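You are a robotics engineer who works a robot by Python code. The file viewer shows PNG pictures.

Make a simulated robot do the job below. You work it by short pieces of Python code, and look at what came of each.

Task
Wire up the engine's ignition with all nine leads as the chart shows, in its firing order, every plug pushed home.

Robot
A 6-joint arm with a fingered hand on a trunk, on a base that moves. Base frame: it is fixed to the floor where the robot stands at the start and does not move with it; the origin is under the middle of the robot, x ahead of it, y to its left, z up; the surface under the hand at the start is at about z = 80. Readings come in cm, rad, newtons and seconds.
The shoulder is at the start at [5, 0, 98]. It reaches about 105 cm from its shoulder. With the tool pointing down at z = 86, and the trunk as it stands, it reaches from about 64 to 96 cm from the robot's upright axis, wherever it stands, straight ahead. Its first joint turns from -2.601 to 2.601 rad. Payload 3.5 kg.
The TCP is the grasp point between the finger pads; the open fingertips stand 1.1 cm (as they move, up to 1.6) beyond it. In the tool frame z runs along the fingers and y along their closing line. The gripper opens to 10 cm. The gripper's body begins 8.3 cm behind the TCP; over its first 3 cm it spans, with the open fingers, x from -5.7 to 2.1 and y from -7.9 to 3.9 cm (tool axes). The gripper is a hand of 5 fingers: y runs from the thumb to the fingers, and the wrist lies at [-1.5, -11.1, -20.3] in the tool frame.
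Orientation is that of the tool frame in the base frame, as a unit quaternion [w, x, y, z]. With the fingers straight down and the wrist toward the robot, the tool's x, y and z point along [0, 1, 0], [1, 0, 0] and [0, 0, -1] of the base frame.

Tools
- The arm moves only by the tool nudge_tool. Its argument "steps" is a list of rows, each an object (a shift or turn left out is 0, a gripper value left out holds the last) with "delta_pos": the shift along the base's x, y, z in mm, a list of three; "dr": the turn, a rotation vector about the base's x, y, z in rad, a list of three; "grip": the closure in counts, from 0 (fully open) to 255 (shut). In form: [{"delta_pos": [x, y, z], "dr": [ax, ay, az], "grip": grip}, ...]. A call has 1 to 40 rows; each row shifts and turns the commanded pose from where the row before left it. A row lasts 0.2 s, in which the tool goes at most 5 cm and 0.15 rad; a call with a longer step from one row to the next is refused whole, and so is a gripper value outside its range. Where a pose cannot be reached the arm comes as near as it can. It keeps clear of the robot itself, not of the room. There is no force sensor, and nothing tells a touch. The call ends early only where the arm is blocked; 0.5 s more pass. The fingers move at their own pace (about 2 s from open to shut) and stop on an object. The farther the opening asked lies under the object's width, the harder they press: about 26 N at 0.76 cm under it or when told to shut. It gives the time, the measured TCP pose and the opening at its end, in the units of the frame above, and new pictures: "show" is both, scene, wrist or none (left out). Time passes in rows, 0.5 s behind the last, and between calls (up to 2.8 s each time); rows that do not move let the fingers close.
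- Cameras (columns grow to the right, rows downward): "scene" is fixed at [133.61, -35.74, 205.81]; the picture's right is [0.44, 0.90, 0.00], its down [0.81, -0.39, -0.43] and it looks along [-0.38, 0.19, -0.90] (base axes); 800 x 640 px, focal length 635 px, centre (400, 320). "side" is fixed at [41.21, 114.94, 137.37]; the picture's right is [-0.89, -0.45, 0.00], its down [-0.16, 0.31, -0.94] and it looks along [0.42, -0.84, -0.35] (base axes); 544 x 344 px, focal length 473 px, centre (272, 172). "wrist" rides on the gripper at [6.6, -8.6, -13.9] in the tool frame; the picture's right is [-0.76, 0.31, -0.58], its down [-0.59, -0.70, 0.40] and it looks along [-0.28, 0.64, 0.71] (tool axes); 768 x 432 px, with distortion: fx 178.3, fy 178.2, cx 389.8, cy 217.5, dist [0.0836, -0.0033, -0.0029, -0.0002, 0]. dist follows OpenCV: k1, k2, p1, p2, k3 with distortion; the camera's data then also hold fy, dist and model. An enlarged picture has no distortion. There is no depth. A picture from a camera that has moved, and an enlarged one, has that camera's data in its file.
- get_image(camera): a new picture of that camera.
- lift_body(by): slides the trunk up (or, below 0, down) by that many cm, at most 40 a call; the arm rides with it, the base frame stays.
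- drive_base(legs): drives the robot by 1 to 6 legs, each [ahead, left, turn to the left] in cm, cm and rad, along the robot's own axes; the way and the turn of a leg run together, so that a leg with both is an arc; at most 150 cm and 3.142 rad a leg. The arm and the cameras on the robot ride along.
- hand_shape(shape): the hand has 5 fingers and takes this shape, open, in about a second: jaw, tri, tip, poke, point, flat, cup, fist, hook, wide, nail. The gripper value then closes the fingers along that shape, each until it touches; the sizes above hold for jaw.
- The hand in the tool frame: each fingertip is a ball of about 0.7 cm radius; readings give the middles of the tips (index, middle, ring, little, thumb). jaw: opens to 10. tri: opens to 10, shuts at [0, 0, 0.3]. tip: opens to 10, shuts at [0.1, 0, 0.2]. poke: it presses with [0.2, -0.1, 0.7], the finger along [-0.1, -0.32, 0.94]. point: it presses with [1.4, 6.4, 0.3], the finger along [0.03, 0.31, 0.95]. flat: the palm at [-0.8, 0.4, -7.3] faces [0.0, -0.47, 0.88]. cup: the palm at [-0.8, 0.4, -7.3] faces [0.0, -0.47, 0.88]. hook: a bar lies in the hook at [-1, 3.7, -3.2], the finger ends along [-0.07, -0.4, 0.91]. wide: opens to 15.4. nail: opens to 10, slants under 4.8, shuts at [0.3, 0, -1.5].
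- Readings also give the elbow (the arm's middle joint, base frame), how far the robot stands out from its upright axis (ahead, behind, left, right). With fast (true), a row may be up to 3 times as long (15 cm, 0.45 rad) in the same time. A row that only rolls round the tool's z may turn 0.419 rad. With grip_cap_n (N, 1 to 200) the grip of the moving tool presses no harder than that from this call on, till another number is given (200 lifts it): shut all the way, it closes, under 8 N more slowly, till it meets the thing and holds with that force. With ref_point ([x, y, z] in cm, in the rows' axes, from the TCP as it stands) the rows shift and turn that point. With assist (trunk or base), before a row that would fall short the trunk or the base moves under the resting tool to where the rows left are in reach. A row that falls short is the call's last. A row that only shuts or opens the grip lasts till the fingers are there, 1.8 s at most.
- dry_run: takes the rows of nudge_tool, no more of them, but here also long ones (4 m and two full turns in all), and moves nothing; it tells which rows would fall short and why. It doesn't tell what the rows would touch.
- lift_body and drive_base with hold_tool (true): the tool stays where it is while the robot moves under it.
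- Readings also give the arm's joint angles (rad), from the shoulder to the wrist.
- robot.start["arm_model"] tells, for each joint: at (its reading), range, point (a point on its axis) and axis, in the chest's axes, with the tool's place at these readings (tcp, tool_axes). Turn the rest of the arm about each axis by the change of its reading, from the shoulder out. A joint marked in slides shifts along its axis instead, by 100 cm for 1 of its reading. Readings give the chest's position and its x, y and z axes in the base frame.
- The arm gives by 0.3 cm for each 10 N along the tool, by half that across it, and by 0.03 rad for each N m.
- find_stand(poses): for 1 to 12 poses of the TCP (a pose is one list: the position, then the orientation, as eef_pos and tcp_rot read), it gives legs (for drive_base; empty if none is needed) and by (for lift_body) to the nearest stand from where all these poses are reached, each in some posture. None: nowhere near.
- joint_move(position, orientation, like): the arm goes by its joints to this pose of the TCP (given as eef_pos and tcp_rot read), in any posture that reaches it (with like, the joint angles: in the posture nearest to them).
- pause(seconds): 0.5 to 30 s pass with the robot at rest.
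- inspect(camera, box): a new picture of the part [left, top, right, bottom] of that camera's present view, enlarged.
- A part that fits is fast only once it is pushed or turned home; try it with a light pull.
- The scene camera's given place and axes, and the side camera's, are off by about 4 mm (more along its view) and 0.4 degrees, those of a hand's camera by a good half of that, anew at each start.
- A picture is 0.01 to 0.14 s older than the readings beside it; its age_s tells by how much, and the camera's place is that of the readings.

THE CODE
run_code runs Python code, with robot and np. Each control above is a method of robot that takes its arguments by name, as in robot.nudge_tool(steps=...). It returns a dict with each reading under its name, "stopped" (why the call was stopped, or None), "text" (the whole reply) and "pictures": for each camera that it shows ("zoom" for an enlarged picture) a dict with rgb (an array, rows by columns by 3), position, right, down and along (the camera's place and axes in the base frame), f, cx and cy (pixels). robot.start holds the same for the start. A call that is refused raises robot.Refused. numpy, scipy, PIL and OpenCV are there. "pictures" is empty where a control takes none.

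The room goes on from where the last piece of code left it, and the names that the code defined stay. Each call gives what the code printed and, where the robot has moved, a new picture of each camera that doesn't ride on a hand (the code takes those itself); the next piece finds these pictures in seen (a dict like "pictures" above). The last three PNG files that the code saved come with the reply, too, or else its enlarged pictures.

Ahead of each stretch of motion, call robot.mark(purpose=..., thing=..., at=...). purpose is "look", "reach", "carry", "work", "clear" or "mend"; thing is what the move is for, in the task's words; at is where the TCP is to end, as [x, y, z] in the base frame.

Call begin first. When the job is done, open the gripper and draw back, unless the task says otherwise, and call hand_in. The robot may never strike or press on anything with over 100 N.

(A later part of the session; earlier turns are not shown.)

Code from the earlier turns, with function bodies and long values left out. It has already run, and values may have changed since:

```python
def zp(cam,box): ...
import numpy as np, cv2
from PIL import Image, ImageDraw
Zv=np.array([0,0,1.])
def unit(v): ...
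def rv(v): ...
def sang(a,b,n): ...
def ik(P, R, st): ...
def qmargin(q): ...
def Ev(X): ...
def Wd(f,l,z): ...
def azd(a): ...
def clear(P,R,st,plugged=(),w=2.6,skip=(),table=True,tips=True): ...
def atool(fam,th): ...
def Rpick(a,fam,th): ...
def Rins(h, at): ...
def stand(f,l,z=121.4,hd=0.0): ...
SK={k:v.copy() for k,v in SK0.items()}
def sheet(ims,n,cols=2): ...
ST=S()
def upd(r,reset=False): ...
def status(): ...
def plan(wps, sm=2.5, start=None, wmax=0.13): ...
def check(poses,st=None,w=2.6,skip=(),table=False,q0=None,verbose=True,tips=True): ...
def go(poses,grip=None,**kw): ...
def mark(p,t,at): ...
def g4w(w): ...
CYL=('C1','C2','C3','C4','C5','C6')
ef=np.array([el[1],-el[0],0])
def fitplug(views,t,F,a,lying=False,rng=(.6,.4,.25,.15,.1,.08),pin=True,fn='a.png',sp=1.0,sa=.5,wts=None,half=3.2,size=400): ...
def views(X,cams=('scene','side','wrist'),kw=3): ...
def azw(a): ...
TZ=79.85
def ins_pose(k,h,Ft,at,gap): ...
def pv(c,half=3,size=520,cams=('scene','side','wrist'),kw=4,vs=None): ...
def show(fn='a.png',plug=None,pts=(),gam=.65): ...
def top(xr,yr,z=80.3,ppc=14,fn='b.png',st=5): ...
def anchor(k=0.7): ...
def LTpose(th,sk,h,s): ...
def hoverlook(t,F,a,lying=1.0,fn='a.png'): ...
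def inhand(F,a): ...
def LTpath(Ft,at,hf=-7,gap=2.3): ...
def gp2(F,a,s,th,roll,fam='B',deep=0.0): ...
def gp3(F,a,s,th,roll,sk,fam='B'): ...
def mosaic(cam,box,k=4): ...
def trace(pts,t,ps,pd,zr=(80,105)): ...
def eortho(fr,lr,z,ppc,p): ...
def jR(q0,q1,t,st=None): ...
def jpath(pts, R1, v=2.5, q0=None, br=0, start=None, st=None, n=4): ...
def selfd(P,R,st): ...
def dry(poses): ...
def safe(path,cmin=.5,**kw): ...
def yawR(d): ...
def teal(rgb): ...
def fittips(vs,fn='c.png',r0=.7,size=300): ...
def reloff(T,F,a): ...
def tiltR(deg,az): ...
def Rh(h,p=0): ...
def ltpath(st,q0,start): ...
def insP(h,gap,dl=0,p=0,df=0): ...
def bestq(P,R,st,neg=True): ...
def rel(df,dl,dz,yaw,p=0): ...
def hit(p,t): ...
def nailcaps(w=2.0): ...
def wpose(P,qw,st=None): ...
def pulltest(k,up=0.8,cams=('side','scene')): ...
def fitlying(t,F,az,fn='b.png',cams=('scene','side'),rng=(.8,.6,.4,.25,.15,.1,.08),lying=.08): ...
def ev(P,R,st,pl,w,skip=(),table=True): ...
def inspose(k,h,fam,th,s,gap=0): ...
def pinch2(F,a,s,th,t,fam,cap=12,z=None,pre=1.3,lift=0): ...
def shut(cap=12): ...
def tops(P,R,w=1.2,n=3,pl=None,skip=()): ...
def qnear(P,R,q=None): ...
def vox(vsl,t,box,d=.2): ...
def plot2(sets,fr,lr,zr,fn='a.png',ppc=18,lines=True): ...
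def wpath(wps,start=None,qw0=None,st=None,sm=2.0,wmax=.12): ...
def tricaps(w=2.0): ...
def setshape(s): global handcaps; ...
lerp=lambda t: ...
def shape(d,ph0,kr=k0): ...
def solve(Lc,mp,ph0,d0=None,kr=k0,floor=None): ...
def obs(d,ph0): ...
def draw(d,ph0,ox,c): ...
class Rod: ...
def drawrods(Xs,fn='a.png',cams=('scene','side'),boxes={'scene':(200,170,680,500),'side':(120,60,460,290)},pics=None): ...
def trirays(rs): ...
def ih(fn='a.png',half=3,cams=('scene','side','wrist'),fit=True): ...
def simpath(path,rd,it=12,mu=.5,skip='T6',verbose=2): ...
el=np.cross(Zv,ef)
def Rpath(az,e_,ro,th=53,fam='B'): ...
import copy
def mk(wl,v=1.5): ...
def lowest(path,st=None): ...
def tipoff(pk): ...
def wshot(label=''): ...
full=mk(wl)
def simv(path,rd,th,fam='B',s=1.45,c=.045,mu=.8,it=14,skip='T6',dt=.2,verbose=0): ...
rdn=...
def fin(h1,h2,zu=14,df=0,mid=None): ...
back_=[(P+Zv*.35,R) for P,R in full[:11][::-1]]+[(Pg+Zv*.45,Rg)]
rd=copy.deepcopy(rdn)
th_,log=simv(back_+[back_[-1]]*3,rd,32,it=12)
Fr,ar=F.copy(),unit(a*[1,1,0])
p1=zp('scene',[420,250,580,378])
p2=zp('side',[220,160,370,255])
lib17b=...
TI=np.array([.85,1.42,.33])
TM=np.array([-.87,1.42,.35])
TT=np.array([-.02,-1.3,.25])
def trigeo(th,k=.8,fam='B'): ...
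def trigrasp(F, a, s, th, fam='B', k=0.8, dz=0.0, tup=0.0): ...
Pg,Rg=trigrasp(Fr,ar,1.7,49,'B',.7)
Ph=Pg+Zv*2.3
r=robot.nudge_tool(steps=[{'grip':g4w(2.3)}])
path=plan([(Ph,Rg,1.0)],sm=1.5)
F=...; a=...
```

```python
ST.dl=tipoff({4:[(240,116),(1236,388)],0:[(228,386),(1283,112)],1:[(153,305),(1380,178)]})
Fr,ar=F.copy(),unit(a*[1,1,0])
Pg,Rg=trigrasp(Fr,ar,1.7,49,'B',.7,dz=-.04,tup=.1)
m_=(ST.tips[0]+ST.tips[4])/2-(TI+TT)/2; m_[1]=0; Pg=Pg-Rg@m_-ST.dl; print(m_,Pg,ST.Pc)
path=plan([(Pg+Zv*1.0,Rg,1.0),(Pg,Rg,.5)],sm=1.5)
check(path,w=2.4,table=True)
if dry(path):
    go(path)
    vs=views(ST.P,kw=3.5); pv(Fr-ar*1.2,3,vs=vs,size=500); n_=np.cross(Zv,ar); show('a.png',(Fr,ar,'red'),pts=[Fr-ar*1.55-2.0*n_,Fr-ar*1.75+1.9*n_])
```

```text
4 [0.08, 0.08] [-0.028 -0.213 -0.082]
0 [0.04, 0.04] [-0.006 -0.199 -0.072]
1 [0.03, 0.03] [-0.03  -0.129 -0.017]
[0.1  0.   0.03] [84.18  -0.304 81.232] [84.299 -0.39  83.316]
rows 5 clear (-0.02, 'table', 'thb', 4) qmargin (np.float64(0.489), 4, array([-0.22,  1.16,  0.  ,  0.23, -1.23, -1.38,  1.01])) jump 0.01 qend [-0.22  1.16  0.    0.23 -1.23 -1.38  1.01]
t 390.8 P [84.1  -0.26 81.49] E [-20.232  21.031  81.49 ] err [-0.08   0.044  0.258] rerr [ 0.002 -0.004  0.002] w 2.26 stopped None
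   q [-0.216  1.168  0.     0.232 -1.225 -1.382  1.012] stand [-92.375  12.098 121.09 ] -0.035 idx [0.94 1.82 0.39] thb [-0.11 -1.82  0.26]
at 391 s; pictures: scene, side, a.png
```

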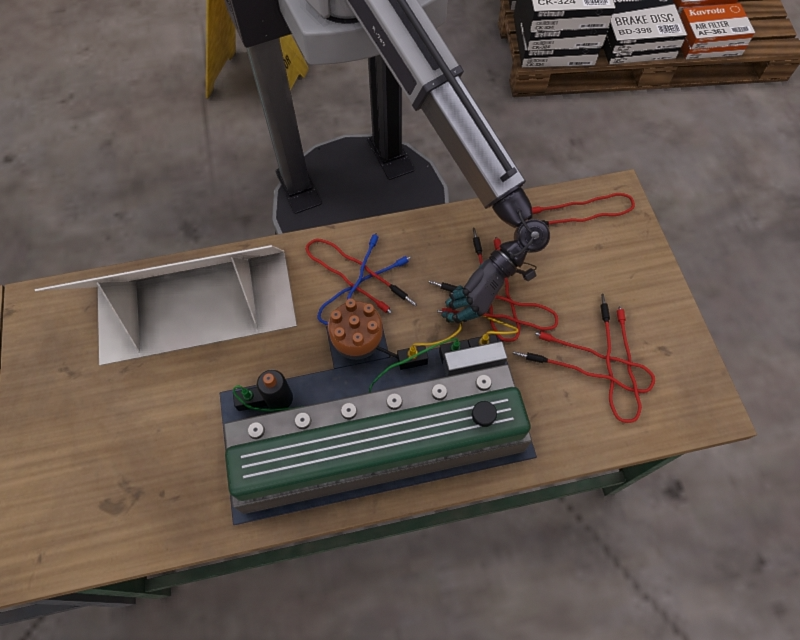

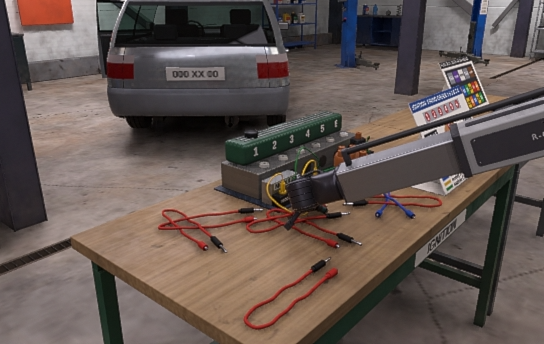

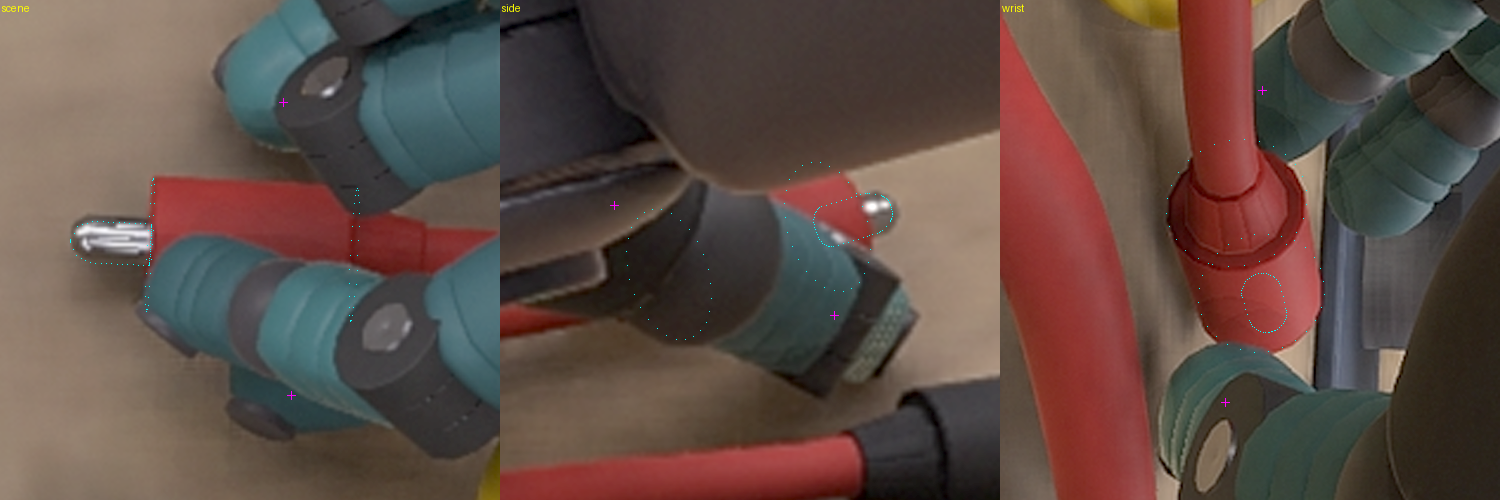

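```python
n_=np.cross(Zv,ar); Xi=ST.Pc+ST.Rc@ST.tips[0]; dR=rv(-ar*np.radians(4.3))
R2=dR@ST.Rc; P2=Xi+dR@(ST.Pc-Xi)+n_*.18
print('thumb dz',(P2+R2@ST.tips[4]-ST.Pc-ST.Rc@ST.tips[4])[2])
go([(P2,R2)])
vs=views(ST.P,kw=3.5); pv(Fr-ar*1.2,3,vs=vs,size=500); show('b.png',(Fr,ar,'red'),pts=[Fr-ar*1.55-2.0*n_,Fr-ar*1.75+1.9*n_])
```

```text
thumb dz 0.2838479754491526
t 391.4 P [84.23 -0.45 81.57] E [-20.061  20.877  81.57 ] err [-0.148 -0.035  0.189] rerr [-0.001  0.005 -0.002] w 2.26 stopped None
   q [-0.206  1.183  0.     0.237 -1.171 -1.388  0.923] stand [-92.353  12.093 121.08 ] -0.035 idx [0.94 1.82 0.39] thb [-0.02 -2.08  0.29]
at 391 s; pictures: scene, side, b.png
```

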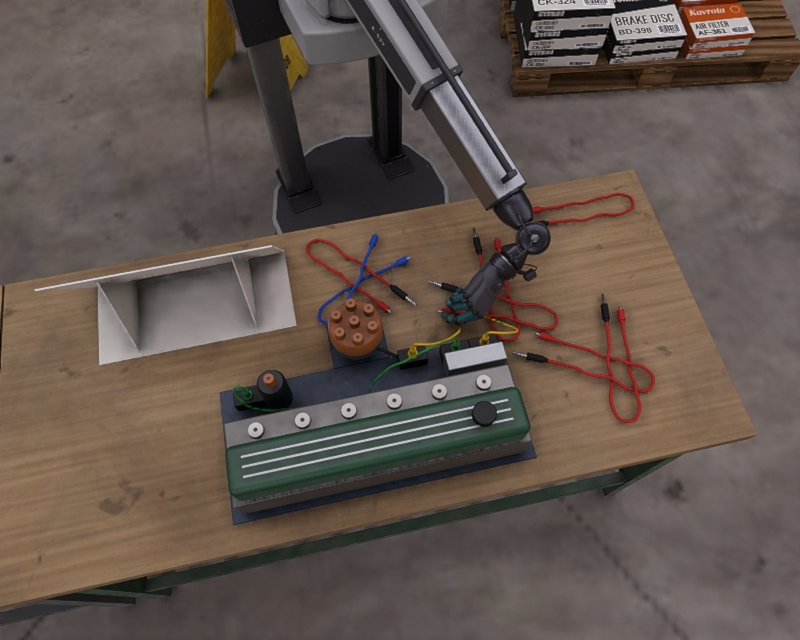

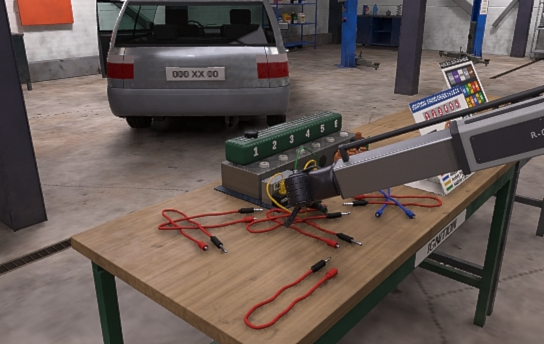

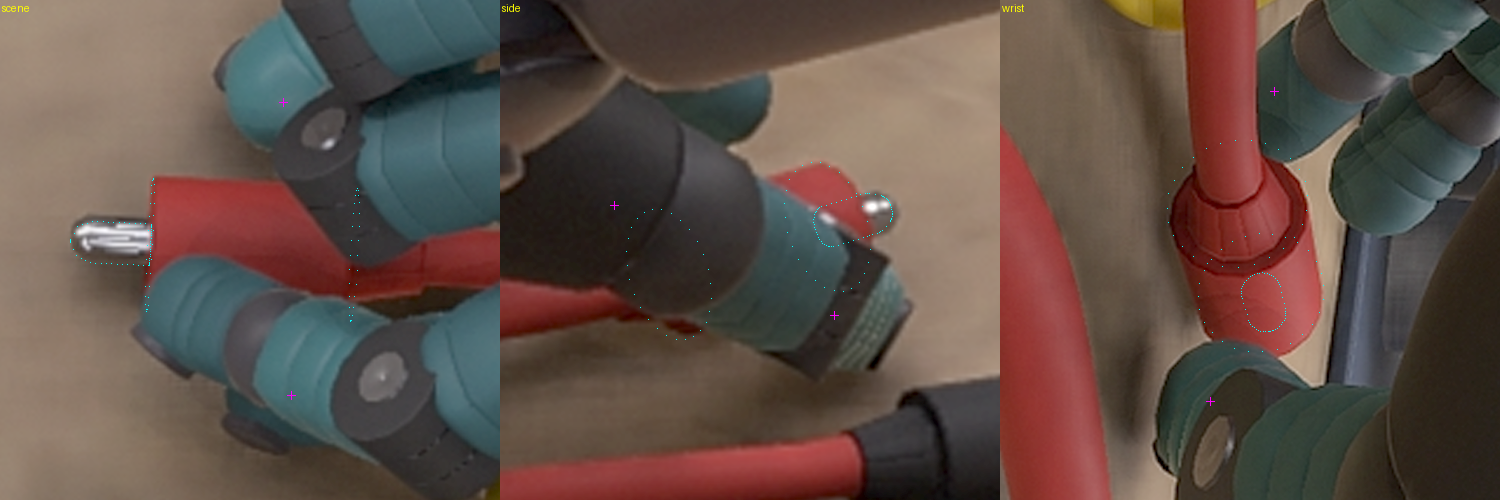

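```python
go([(ST.Pc-Zv*.13,ST.Rc)])
vs=views(ST.P,('wrist',),kw=3.5); A1=pv(Fr-ar*1.2,3,vs=vs,size=500)
ST.shots=[]; wshot('open')
r=robot.nudge_tool(steps=[{'grip':g4w(.6)},{},{}],grip_cap_n=200); upd(r); status(); print(ST.tips[[0,1,4]]); wshot('shut')
vs=views(ST.P,('scene','wrist'),kw=3.5); A2=pv(Fr-ar*1.2,3,vs=vs,size=500); ST.pv=A1+A2; show('b.png',(Fr,ar,'red'),pts=[Fr-ar*1.55-2.0*n_,Fr-ar*1.75+1.9*n_])
```

```text
t 391.9 P [84.3  -0.5  81.29] E [-19.981  20.844  81.29 ] err [-0.078 -0.085  0.039] rerr [-0.003  0.004 -0.   ] w 2.29 stopped None
   q [-0.206  1.182  0.     0.239 -1.173 -1.388  0.925] stand [-92.394  12.093 121.09 ] -0.035 idx [0.94 1.82 0.39] thb [-0.02 -2.08  0.29]
t 393.0 P [84.38 -0.41 81.56] E [-19.925  20.951  81.56 ] err [0.002 0.005 0.309] rerr [-0.005  0.001  0.001] w 1.18 stopped None
   q [-0.206  1.183  0.     0.239 -1.175 -1.386  0.927] stand [-92.39   12.074 121.09 ] -0.035 idx [0.91 1.37 0.31] thb [-0.12 -0.93  0.1 ]
[[ 0.91  1.37  0.31]
 [-0.63  1.14  0.31]
 [-0.12 -0.93  0.1 ]]
at 394 s; pictures: scene, side, a.png, b.png
```

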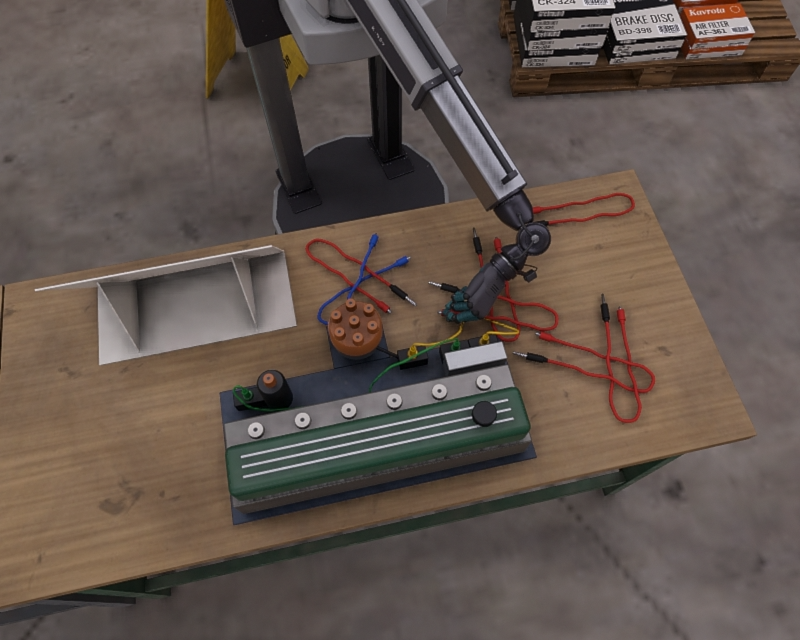

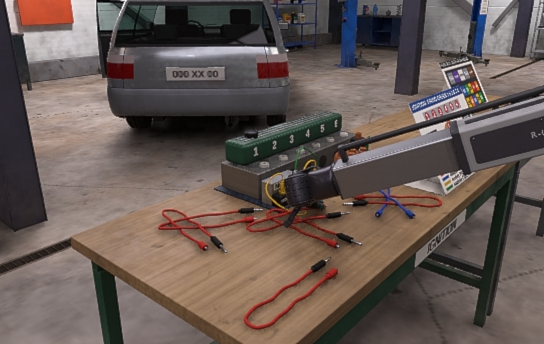

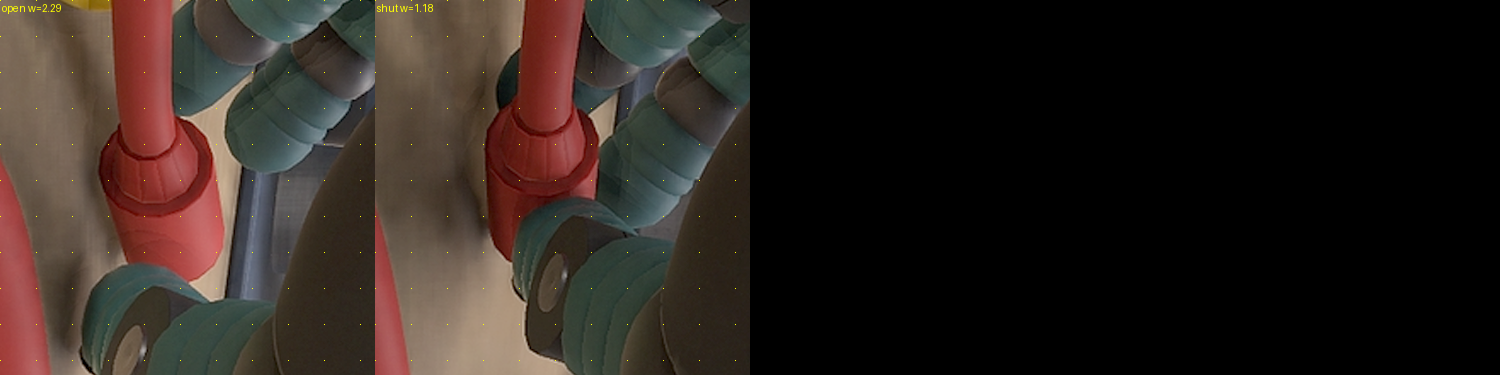

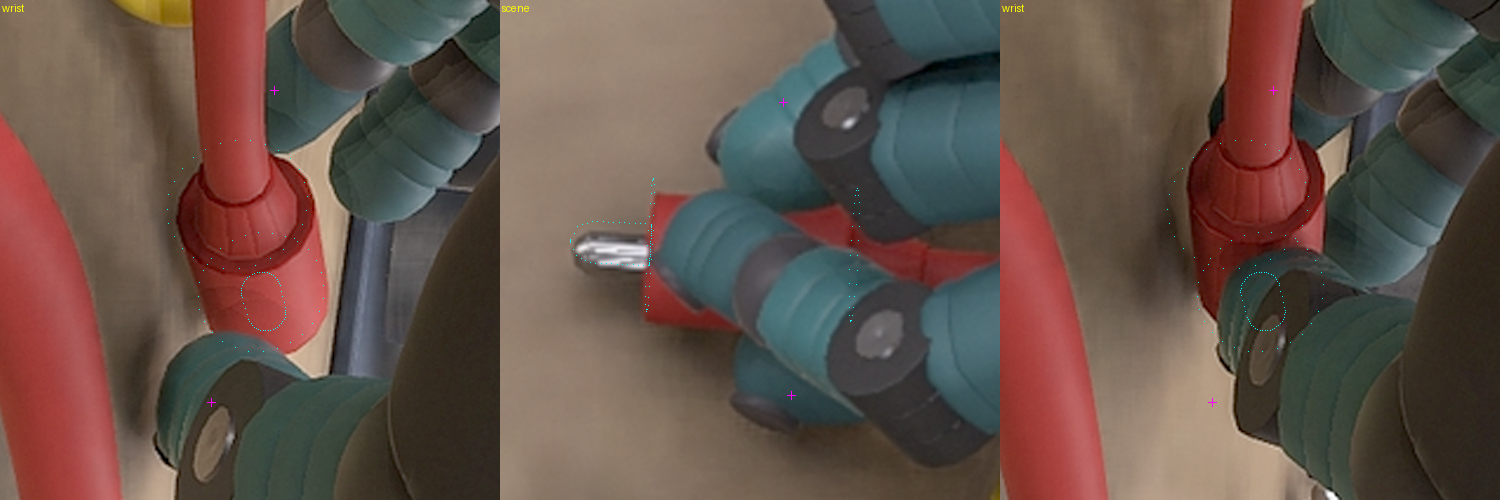

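```python
Pg,Rg=ST.Pc.copy(),ST.Rc.copy(); az0=azw(ar)+13.7
def frame(a): a=unit(a); n=unit(np.cross(Zv,a)); return np.stack([a,n,np.cross(a,n)],1)
def Rrel(da,e_,ro):
    a=azd(az0+da)*np.cos(np.radians(e_))+Zv*np.sin(np.radians(e_)); return rv(a*np.radians(ro))@frame(a)@frame(azd(az0)).T@Rg
def mk(wl,v=1.5,start=None):
    return plan([(Pg+df*ef+dl_*el+dz_*Zv,Rrel(da,e_,ro),v) for df,dl_,dz_,da,e_,ro in wl],start=start or (Pg,Rg),sm=1.5)
ST.at=Rg.T@unit(ar-Zv*.12); ST.Ft=Rg.T@(Fr+n_*.15-Zv*.2-Pg); ST.inn=Rg.T@np.cross(ar,Zv); ST.t='red'
wl=[(0,0,2.3,0,4,12),(0,0,4,0,-2,32),(0,0,5.8,0,-10,50),(0,0,7.5,2,-24,68),(0,0,10,6,-46,78),(0,0,14,14,-82,78)]
full=mk(wl); print(lowest(full),safe(full,.3,w=1.4,table=True,tips=False))
rd0=Rod('red',gapw=4.5,leg=19.5); rd0.settle(Fr,ar,np.cross(ar,Zv),ST.plugged,it=60,mu=0,end=(Wd(-27.3,20,80.65),azd(-118)))
Xs,My=simpath(full,copy.deepcopy(rd0),it=16,mu=.8,verbose=0); print(My.round())
mark('carry','red plug to tower 6',SK['T6']+Zv*3.5)
go(full[:4]); wshot('row 4'); print(ST.tips[[0,1,4]])
```

```text
rows 20 clear (1.22, 'table', 'thb', 0) qmargin (np.float64(0.38), 10, array([-0.26,  1.12,  0.  ,  0.22, -1.61, -1.63,  2.17])) jump 0.13 qend [-0.14  1.38  0.    0.1  -0.93 -1.15  2.4 ]
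   self 6.35
(np.float64(2.4), 'cam') True
[-124. -132. -137. -141. -143. -145. -147. -149. -154. -155. -128.  -95.  -40.   13.   55.   86.  105.  122.  211.  251.]
t 394.9 P [84.29 -0.38 84.68] E [-20.019  20.959  84.68 ] err [-0.088  0.035  0.207] rerr [ 0.001 -0.005 -0.002] w 0.98 stopped None
   q [-0.246  1.136  0.     0.222 -1.461 -1.438  1.306] stand [-92.375  12.098 121.08 ] -0.035 idx [0.77 1.35 0.42] thb [-0.23 -1.03  0.13]
[[ 0.77  1.35  0.42]
 [-0.9   0.91  0.14]
 [-0.23 -1.03  0.13]]
at 396 s; pictures: scene, side, a.png
```

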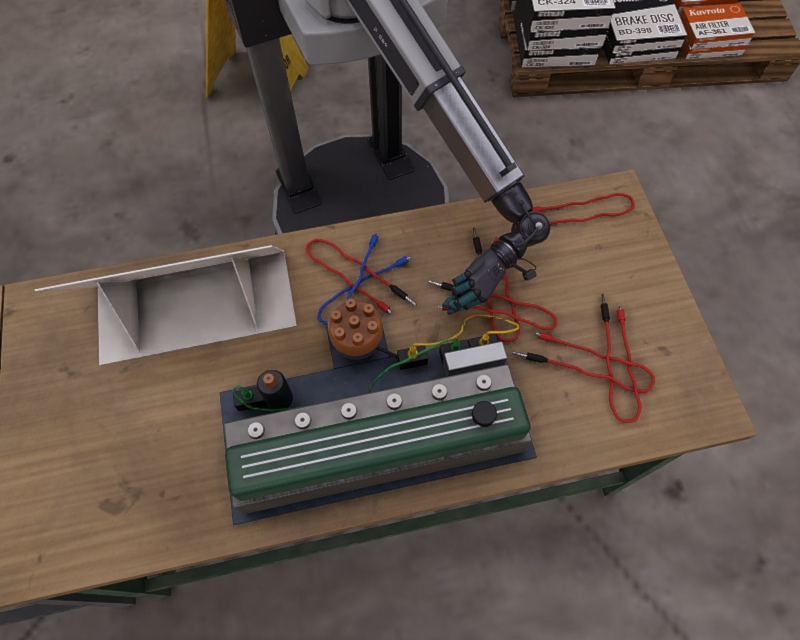

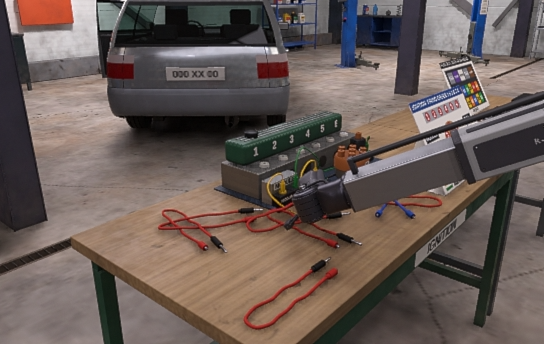

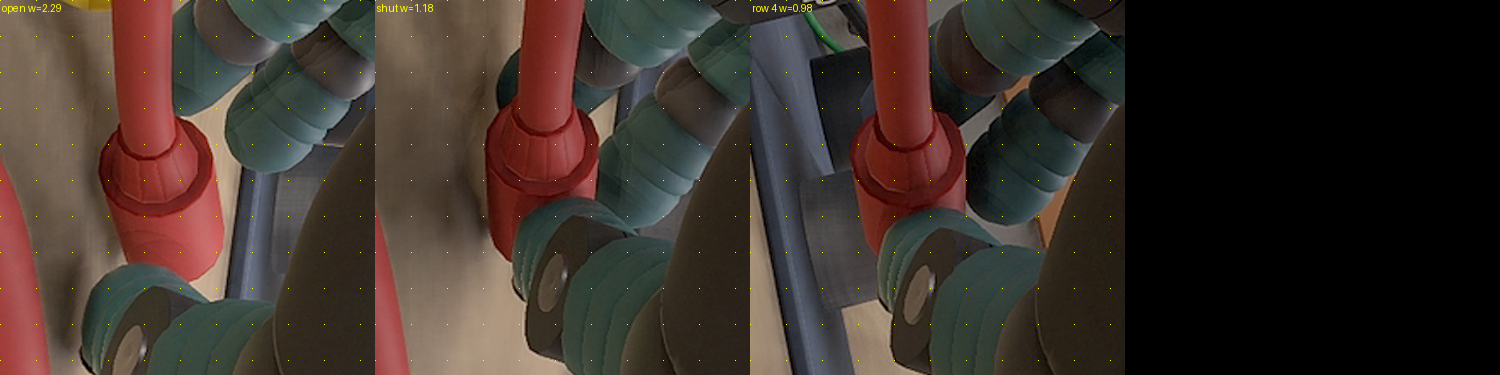

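```python
F,a=ih('b.png')
```

```text
fit [('scene', 20, 0.015), ('wrist', 25, 0.018)] Ft [-0.527  0.338  1.906] was [-0.481  0.289  1.9  ] theta 49.6 ay 7.5
at 399 s; pictures: b.png
```

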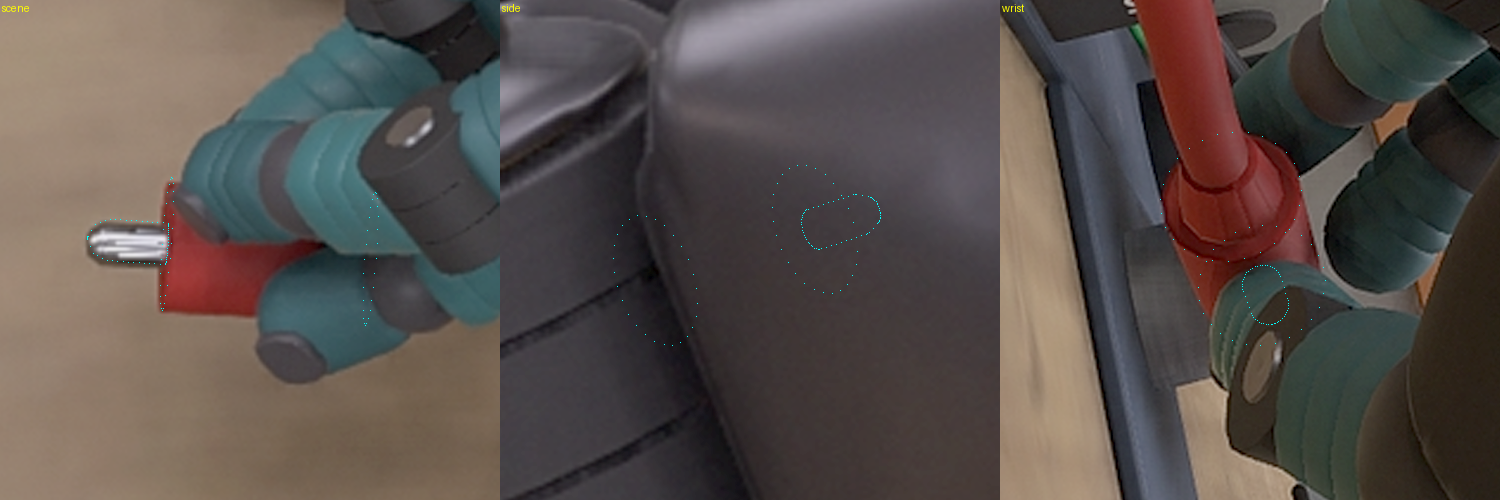

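```python
ST.Ft=ST.Rc.T@(F-ST.Pc); ST.at=ST.Rc.T@a; ST.u=unit(ST.tips[0]-ST.tips[4]); ST.u=unit(ST.u-ST.at*(ST.u@ST.at)); print(ST.u,ST.inn)
def simpath(path,rd,it=14,mu=.8,skip='T6',verbose=0):
    out=[];My=[]
    for i,(P,R) in enumerate(path):
        rd.settle(P+R@ST.Ft,R@ST.at,R@ST.inn,ST.plugged,skip,it=it,mu=mu); Mt=R.T@rd.M; out.append(rd.X.copy()); My.append(Mt@ST.u)
        if verbose and (i%verbose==0 or i==len(path)-1): print(i,Ev(P)[0].round(1),'el',round(np.degrees(np.arcsin(np.clip((R@ST.at)[2],-1,1)))),'Mu',round(My[-1]),'Max',round(Mt@ST.at),'M',round(np.linalg.norm(Mt)),*rd.info()[:8])
    return out,np.array(My)
rdn=copy.deepcopy(rd0); simpath(full[:4],rdn)
def Rplug(az,e_,ro):
    # plug axis at (az,e_), pinch line rolled by ro from level
    a=azd(az)*np.cos(np.radians(e_))+Zv*np.sin(np.radians(e_)); return rv(a*np.radians(ro))@frame(a)@np.stack([ST.at,ST.u,np.cross(ST.at,ST.u)],1).T
a_=ST.Rc@ST.at; u_=ST.Rc@ST.u; print('now az',azw(a_)+13.7,'el',np.degrees(np.arcsin(a_[2])),'ro',np.degrees(sang(unit(np.cross(Zv,a_)),u_,a_)))
def rest(wl,h2,zt=2.2):
    P6,R6=ins_pose('T6',h2,ST.Ft,ST.at,zt)
    return plan([(Pg+df*ef+dl_*el+dz_*Zv,Rplug(az0+da,e_,ro),1.5) for df,dl_,dz_,da,e_,ro in wl]+[(P6,R6,2.2)],sm=1.5)
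for nm,wl,h2 in[('a',[(0,0,5.8,0,-10,52),(0,0,7.5,0,-24,70),(0,0,10,0,-46,80),(0,0,15,0,-89,80)],0),
                ('b',[(0,0,5.8,0,-10,52),(0,0,7.5,0,-24,70),(0,0,10,0,-46,80),(0,0,15,0,-89,80)],15),
                ('c',[(0,0,5.8,0,-10,52),(0,0,7.5,0,-24,70),(0,0,10,0,-46,80),(0,0,15,0,-89,95)],15),
                ('d',[(0,0,5.8,0,-10,52),(0,0,7.5,0,-24,70),(0,0,10,0,-46,80),(0,0,15,0,-89,95)],30)]:
    path=rest(wl,h2); rd=copy.deepcopy(rdn); Xs,My=simpath(path,rd); print(nm,My.round().astype(int).tolist(),rd.info()[:8],lowest(path)); check(path,w=1.2,table=True)
    P,R=ins_pose('T6',h2,ST.Ft,ST.at,-.7); print('   seated',tops(P,R,1.0,skip=('sT6',)))
```

```text
[0.357 0.923 0.145] [-0.188 -0.982  0.001]
now az -105.88264489598735 el 2.0278726264301117 ro 9.615994966647062
a [-101, -107, -110, -112, -112, -110, -114, -133, -155, -178, -166, -143, -116, -96, -97, -103, -98, -104, -101, -111, -112, -115, -113, -118, -117, -116, -122, -116, -119, -115] ('free plug F', [-14.1, 6.7, 82.9], 'az', -99, 'el', -69, 'top', [-13.0, 15.5, 108.1]) (np.float64(-0.1), 'boom')
rows 30 clear (-0.14, 'table', 'boom', 6) qmargin (np.float64(0.168), 10, array([-0.26,  1.12,  0.  ,  0.26, -1.59, -1.84,  2.48])) jump 0.13 qend [ 0.23  1.43  0.    0.13 -0.76 -1.    2.27]
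   seated [('sTC', 0.7, 'mid'), ('sT1', 0.72, 'lit'), ('sT2', 0.81, 'mid')]
b [-101, -107, -110, -112, -112, -110, -115, -131, -155, -179, -165, -141, -115, -94, -96, -105, -102, -100, -108, -110, -109, -114, -114, -116, -116, -121, -118, -122, -117, -115] ('free plug F', [-14.9, 7.3, 83.0], 'az', -74, 'el', -72, 'top', [-17.0, 14.8, 108.5]) (np.float64(-0.1), 'boom')
rows 30 clear (-0.14, 'table', 'boom', 6) qmargin (np.float64(0.168), 10, array([-0.26,  1.12,  0.  ,  0.26, -1.58, -1.84,  2.48])) jump 0.13 qend [ 0.3   1.42  0.    0.11 -0.6  -0.78  1.94]
   seated [('sT2', 0.48, 'mid'), ('sT4', 0.86, 'rng'), ('sT3', 0.89, 'thb')]
c [-101, -107, -111, -112, -112, -110, -113, -133, -157, -174, -160, -138, -108, -84, -76, -76, -69, -69, -75, -94, -99, -102, -107, -111, -114, -114, -120, -117, -111, -98] ('free plug F', [-15.0, 8.3, 83.0], 'az', -67, 'el', -75, 'top', [-17.5, 14.4, 108.8]) (np.float64(-0.2), 'boom')
rows 30 clear (-0.15, 'table', 'boom', 6) qmargin (np.float64(0.068), 18, array([-0.17,  1.42,  0.  ,  0.2 , -0.83, -1.72,  2.93])) jump 0.14 qend [ 0.3   1.42  0.    0.11 -0.6  -0.78  1.94]
   seated [('sT2', 0.48, 'mid'), ('sT4', 0.86, 'rng'), ('sT3', 0.89, 'thb')]
d [-101, -107, -111, -112, -112, -110, -114, -134, -156, -172, -159, -136, -108, -83, -73, -76, -69, -66, -81, -94, -99, -103, -106, -111, -119, -117, -121, -124, -111, -82] ('free plug F', [-15.8, 5.9, 82.9], 'az', -48, 'el', -68, 'top', [-21.9, 12.9, 107.9]) (np.float64(-0.2), 'boom')
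rows 30 clear (-0.16, 'table', 'boom', 6) qmargin (np.float64(0.069), 18, array([-0.17,  1.42,  0.  ,  0.2 , -0.83, -1.71,  2.93])) jump 0.23 qend [ 0.38  1.42  0.    0.1  -0.3  -0.63  1.48]
   seated [('sT2', 0.34, 'mid'), ('sT4', 0.75, 'lit'), ('sT3', 0.97, 'thb')]
at 399 s; pictures: none, as the robot has not moved
```

```python
wl=[(0,0,6,0,-10,36),(0,0,8,0,-24,54),(0,0,10.5,0,-46,66),(0,0,15,0,-89,72)]
path=rest(wl,15); rd=copy.deepcopy(rdn); Xs,My=simpath(path,rd); print(My.round().astype(int).tolist(),rd.info()[:8],lowest(path))
els=[np.degrees(np.arcsin(np.clip((R@ST.at)[2],-1,1))) for P,R in path]; n=int(np.argmax(np.array(els)<-86)); print(n)
if safe(path,.5,w=1.2,table=True) and lowest(path)[0]>2:
    go(path[:n+1]); wshot('up'); print(ST.tips[[0,1,4]]); restp=path[n+1:]
```

```text
[-106, -127, -149, -170, -192, -218, -259, -278, -268, -246, -221, -200, -205, -195, -180, -164, -147, -127, -121, -122, -124, -121, -126, -121, -124, -118, -112, -111] ('free plug F', [-15.2, 8.6, 83.0], 'az', -73, 'el', -76, 'top', [-17.0, 14.5, 109.0]) (np.float64(2.9), 'cam')
16
rows 28 clear (2.35, 'sT3', 'mid', 24) qmargin (np.float64(0.332), 16, array([-0.16,  1.41,  0.  ,  0.14, -0.87, -1.42,  2.67])) jump 0.13 qend [ 0.3   1.42  0.    0.11 -0.6  -0.78  1.94]
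   self 6.21
t 402.6 P [84.49 -0.52 96.09] E [-19.792  20.869  96.09 ] err [0.104 0.102 0.076] rerr [ 0.002 -0.003 -0.001] w 0.51 stopped None
   q [-0.161  1.412  0.     0.14  -0.874 -1.414  2.669] stand [-92.38   12.076 121.08 ] -0.035 idx [0.89 1.05 0.28] thb [ 0.07 -1.08  0.3 ]
[[ 0.89  1.05  0.28]
 [-0.89  1.08  0.38]
 [ 0.07 -1.08  0.3 ]]
at 403 s; pictures: scene, side, a.png
```

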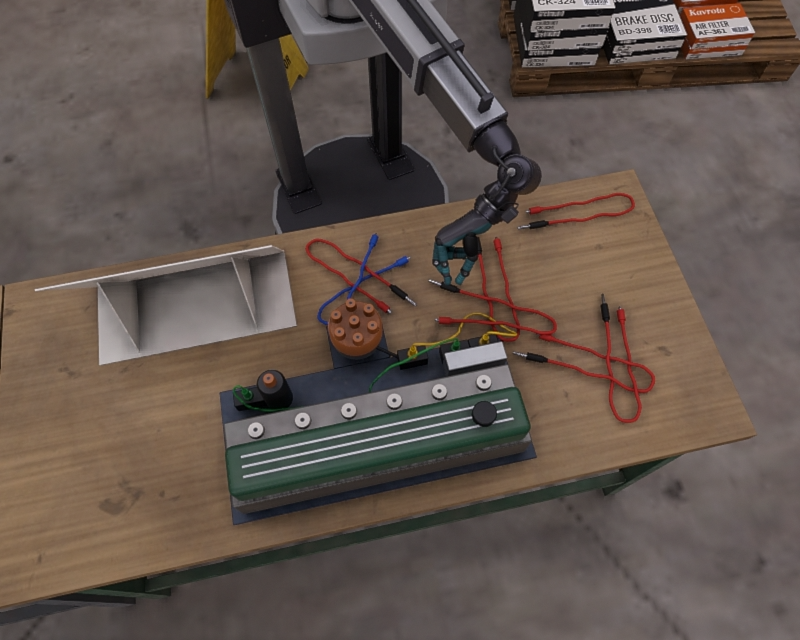

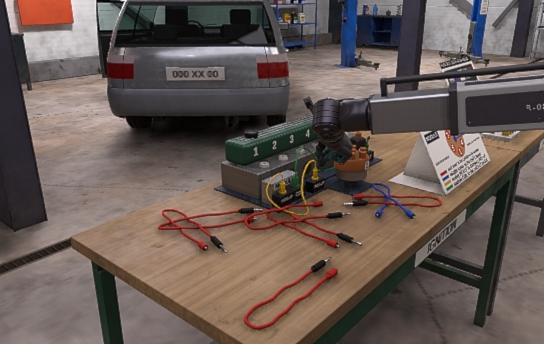

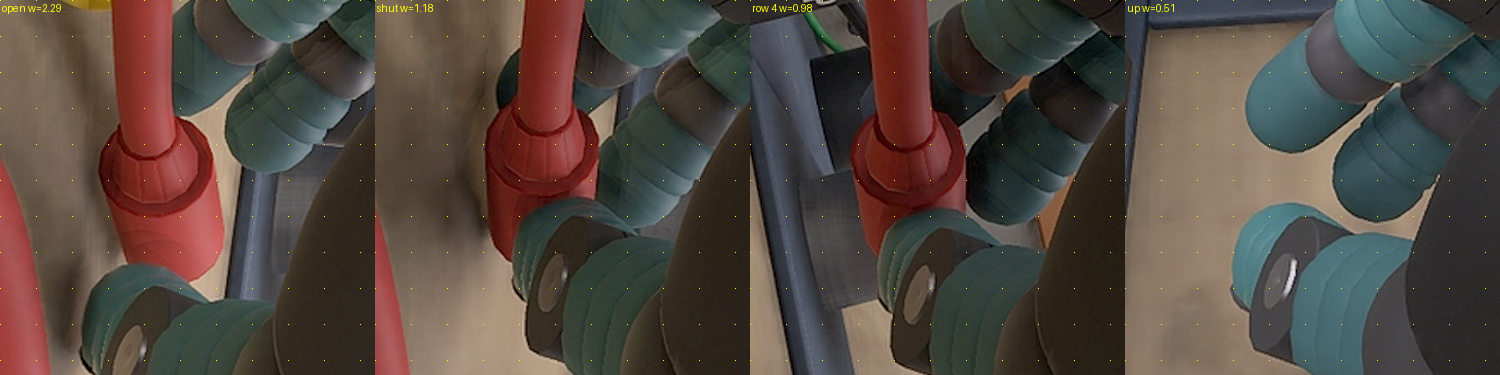

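```python
top((55,105),(-25,50),ppc=14,fn='c.png')
CT3=np.array([0,0.05,0.3])
def inspose3(k,h,fam,th,s,gap):
    at=atool(fam,th); R=Rins(h,at); return SK[k]+Zv*(gap+s+.1)-R@CT3,R
stands=[stand(f_,l_,z_) for f_ in(-92,-80) for l_ in(0,15,35,55) for z_ in(121,)]
def scan(k,fam,th,pl,hs=range(-130,70,10),s=None,gap=-.5):
    s=s or (2.5 if k in CYL else 1.4); out=[]
    for h in hs:
        P,R=inspose3(k,h,fam,th,s,gap); best=None
        for st in stands:
            m=max(qmargin(q) for q in ik(P,R,st))
            if m<.05 or selfd(P,R,st)<0: continue
            c=clear(P,R,st,pl,w=1.4,skip=('s'+k,),table=True)
            if best is None or c[0]>best[0]: best=c+(Ev([st[0],st[1],0])[0][:2].round().tolist(),)
        if best and best[0]>-.45: out.append((h,)+best)
    return out
for k_ in('T6','C6','T2','TC','CT','T3'):
    for fam in 'AB':
        print(k_,fam,[(o[0],o[1],o[2],o[3]) for o in scan(k_,fam,13,ST.plugged)])
```

```text
T6 A [(-120, 0.42, 'sT3', 'thb'), (-110, 0.42, 'sT3', 'thb'), (-100, 0.51, 'sT3', 'thb'), (-90, 0.71, 'sTC', 'thb'), (-80, 0.48, 'sTC', 'thb'), (-70, 0.42, 'sTC', 'thb'), (-60, 0.42, 'sTC', 'thb'), (-50, 0.09, 'sT3', 'idx'), (-40, -0.07, 'sT3', 'idx'), (-30, -0.07, 'sT3', 'idx'), (-20, -0.12, 'sT3', 'idx'), (-10, -0.09, 'sT3', 'idx')]
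T6 B []
C6 A [(-80, 0.15, 'cover', 'plm'), (-70, 0.97, 'cover', 'mid'), (-60, 0.24, 'sCT', 'thb')]
C6 B []
T2 A [(-130, 0.42, 'sTC', 'thb'), (-120, 0.42, 'sTC', 'thb'), (-110, 0.09, 'sT6', 'idx'), (-100, -0.07, 'sT6', 'idx'), (-90, -0.07, 'sT6', 'idx'), (-80, -0.13, 'sT6', 'idx'), (-70, -0.1, 'sT6', 'idx'), (-60, 0.05, 'sT6', 'idx'), (-50, 0.1, 'sTC', 'idx'), (-40, -0.07, 'sTC', 'idx'), (-30, -0.07, 'sTC', 'idx'), (-20, -0.13, 'sTC', 'idx')]
T2 B [(40, -0.19, 'sT4', 'rng')]
TC A [(-130, -0.1, 'sT6', 'idx'), (-120, 0.06, 'sT6', 'idx'), (-110, 0.1, 'sT3', 'idx'), (-100, -0.07, 'sT3', 'idx'), (-90, -0.07, 'sT3', 'idx'), (-80, -0.12, 'sT3', 'idx'), (-70, -0.1, 'sT3', 'idx'), (-60, 0.06, 'sT3', 'idx'), (-50, 0.11, 'sT5', 'idx'), (-40, -0.06, 'sT5', 'idx'), (-30, -0.06, 'sT5', 'idx'), (-20, -0.12, 'sT5', 'idx'), (-10, -0.09, 'sT5', 'idx'), (0, -0.44, 'chart', 'fln')]
TC B []
CT A [(-130, 1.33, 'block', 'cam'), (-120, 1.49, 'coil', 'idx'), (-70, 1.27, 'dist', 'cam'), (-60, 1.49, 'coil', 'idx')]
CT B [(-80, 0.32, 'cover', 'wrs'), (-70, 1.38, 'coil', 'rng'), (-60, 0.06, 'sT6', 'fln'), (-20, -0.26, 'sT4', 'fln'), (-10, 1.38, 'coil', 'rng'), (0, 1.38, 'coil', 'rng')]
T3 A [(-130, 0.58, 'pMC', 'cam'), (-120, 1.13, 'pDP', 'plm'), (-110, 0.75, 'pDP', 'plm'), (-100, 0.73, 'pDP', 'plm'), (-90, 0.72, 'sT5', 'thb'), (-80, 0.49, 'sT5', 'thb'), (-70, 0.42, 'sT5', 'thb'), (-60, 0.42, 'sT5', 'thb'), (-50, 0.42, 'sT5', 'thb'), (-40, 0.52, 'sT5', 'thb'), (-30, 0.71, 'sTC', 'thb'), (-20, 0.49, 'sTC', 'thb'), (-10, 0.42, 'sTC', 'thb'), (0, 0.42, 'sTC', 'thb')]
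T3 B [(-90, -0.33, 'pMC', 'fln'), (-70, -0.19, 'pMP', 'boom'), (-60, 0.13, 'sT5', 'mid'), (-50, -0.02, 'sT5', 'mid'), (-40, -0.16, 'sT5', 'rng')]
at 403 s; pictures: c.png
```

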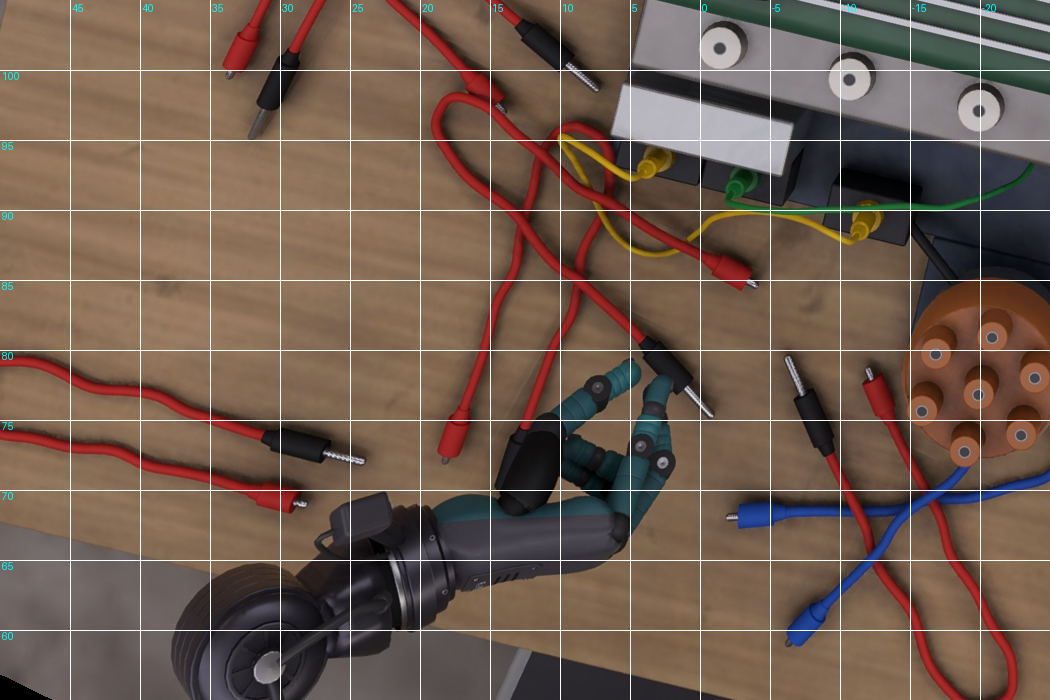

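```python
LP={}
LP['R5r']=fitlying('red',(78,-12),25,fn='a.png',cams=('scene',),rng=(1.2,.8,.6,.4,.25,.15,.1))[:2]
LP['R5b']=fitlying('black',(76.7,-7.3),22,fn=None,cams=('scene','side'),rng=(1.2,.8,.6,.4,.25,.15,.1))[:2]
LP['R6r']=fitlying('red',(85.3,-3.3),-118,fn=None,cams=('scene','side'),rng=(1.2,.8,.6,.4,.25,.15,.1))[:2]
LP['R2r']=fitlying('red',(73,18),165,fn=None,cams=('scene','side'),rng=(1.2,.8,.6,.4,.25,.15,.1))[:2]
def flatgrasp(F,a,s,th,fam,z):
    R=Rpick(a,fam,th); P=F-unit(a)*s-R@CT3; P[2]+=z-F[2]; return P,R
for nm in('R5r','R6r','R2r'):
  F,a=LP[nm]
  for st_ in(stand(-92,12,121),stand(-80,12,121),stand(-85,-5,121),stand(-80,45,121)):
    P,R=flatgrasp(F,unit(a*[1,1,0]),1.3,8,'A',TZ+1.05); print(nm,Ev([st_[0],st_[1],0])[0][:2].round(),ev(P,R,st_,ST.plugged,2.2,table=False))
p1=zp('scene',[290,215,450,343]); p2=zp('scene',[420,260,580,388]); sheet([Image.fromarray(p1['rgb']).resize((750,600)),Image.fromarray(p2['rgb']).resize((750,600))],'b.png',2)
```

```text
red [ 78.051 -12.405  80.665] E [-23.27    7.808  80.665] az eng 36.4 el 0.7 [('scene', 41, 0.017)]
black [76.968 -7.528 80.631] E [-25.465  12.296  80.631] az eng 38.6 el -5.6 [('scene', 71, 0.036), ('side', 49, 0.024)]
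red [85.129 -3.443 80.655] E [-18.487  18.177  80.655] az eng -108.4 el -6.3 [('scene', 42, 0.002), ('side', 25, 0.002)]
red [72.933 17.798 80.652] E [-35.316  35.974  80.652] az eng 174.1 el -0.1 [('scene', 37, 0.018), ('side', 33, 0.016)]
R5r [-92.  12.] ([[0.08, -0.63, -0.8, 1.34]], [0.41, 0.35], 6.8, (0.76, 'dist', 'plm'))
R5r [-80.  12.] ([[-0.03, -0.69, -0.73, 1.42]], [-0.14, -0.14], 6.8, (0.76, 'dist', 'plm'))
R5r [-85.  -5.] ([[0.05, -0.72, -0.99, 1.69]], [0.24, 0.24], 7.0, (0.76, 'dist', 'plm'))
R5r [-80.  45.] ([[0.08, -0.09, -0.55, 0.37]], [0.39, -0.19], 5.7, (0.76, 'dist', 'plm'))
R6r [-92.  12.] ([[0.36, 0.15, -1.97, -2.68]], [-0.13, -0.13], 3.4, (-0.79, 'pMC', 'fln'))
R6r [-80.  12.] ([[0.24, 0.16, -1.93, -2.67]], [0.08, -0.12], 3.4, (-0.79, 'pMC', 'fln'))
R6r [-85.  -5.] ([[0.32, 0.29, -1.91, -2.45]], [0.05, 0.01], 2.1, (-0.79, 'pMC', 'fln'))
R6r [-80.  45.] ([[0.28, -0.15, -1.95, 3.14]], [-0.14, -0.13], 4.6, (-0.79, 'pMC', 'fln'))
R2r [-92.  12.] ([[0.13, 0.7, -1.24, -1.46]], [0.57, 0.42], 0.4, (17.38, 'pMP', 'fln'))
R2r [-80.  12.] ([[0.02, 0.72, -1.15, -1.48]], [0.09, 0.09], 1.1, (17.38, 'pMP', 'fln'))
R2r [-85.  -5.] ([[0.12, 0.7, -1.04, -1.21]], [0.57, 0.42], 1.9, (17.38, 'pMP', 'fln'))
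R2r [-80.  45.] ([[0.05, 0.55, -1.56, -1.99]], [0.26, 0.26], 0.6, (17.38, 'pMP', 'fln'))
at 403 s; pictures: a.png, b.png
```

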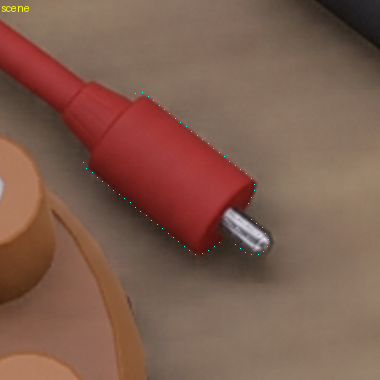

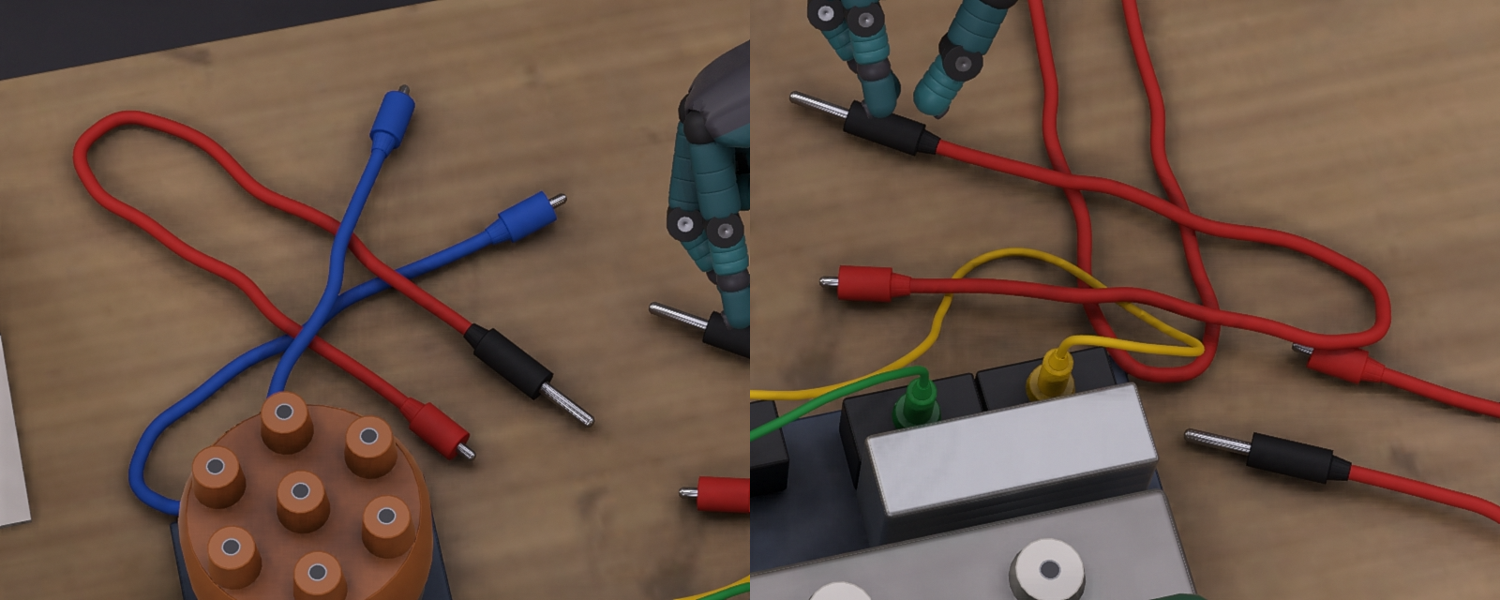

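```python
F,a=LP['R6r']
vs=views(F,kw=2.5)
F,a,info,ims=fitplug(vs,'red',F,a,lying=False,fn='a.png',size=480,half=4.5,rng=(.4,.25,.15,.1,.08)); print(Ev(F),azw(a)+13.7,np.degrees(np.arcsin(a[2])),info,[round((F-s_*a)[2]-TZ,2) for s_ in(0,1.2,2,2.45)])
```

```text
[[-18.487  18.175  80.652]] -108.40142550480843 -6.6535877069394305 [('scene', 41, 0.002), ('side', 26, 0.021), ('wrist', 7, 0.003)] [np.float64(0.8), np.float64(0.94), np.float64(1.03), np.float64(1.09)]
at 403 s; pictures: a.png
```

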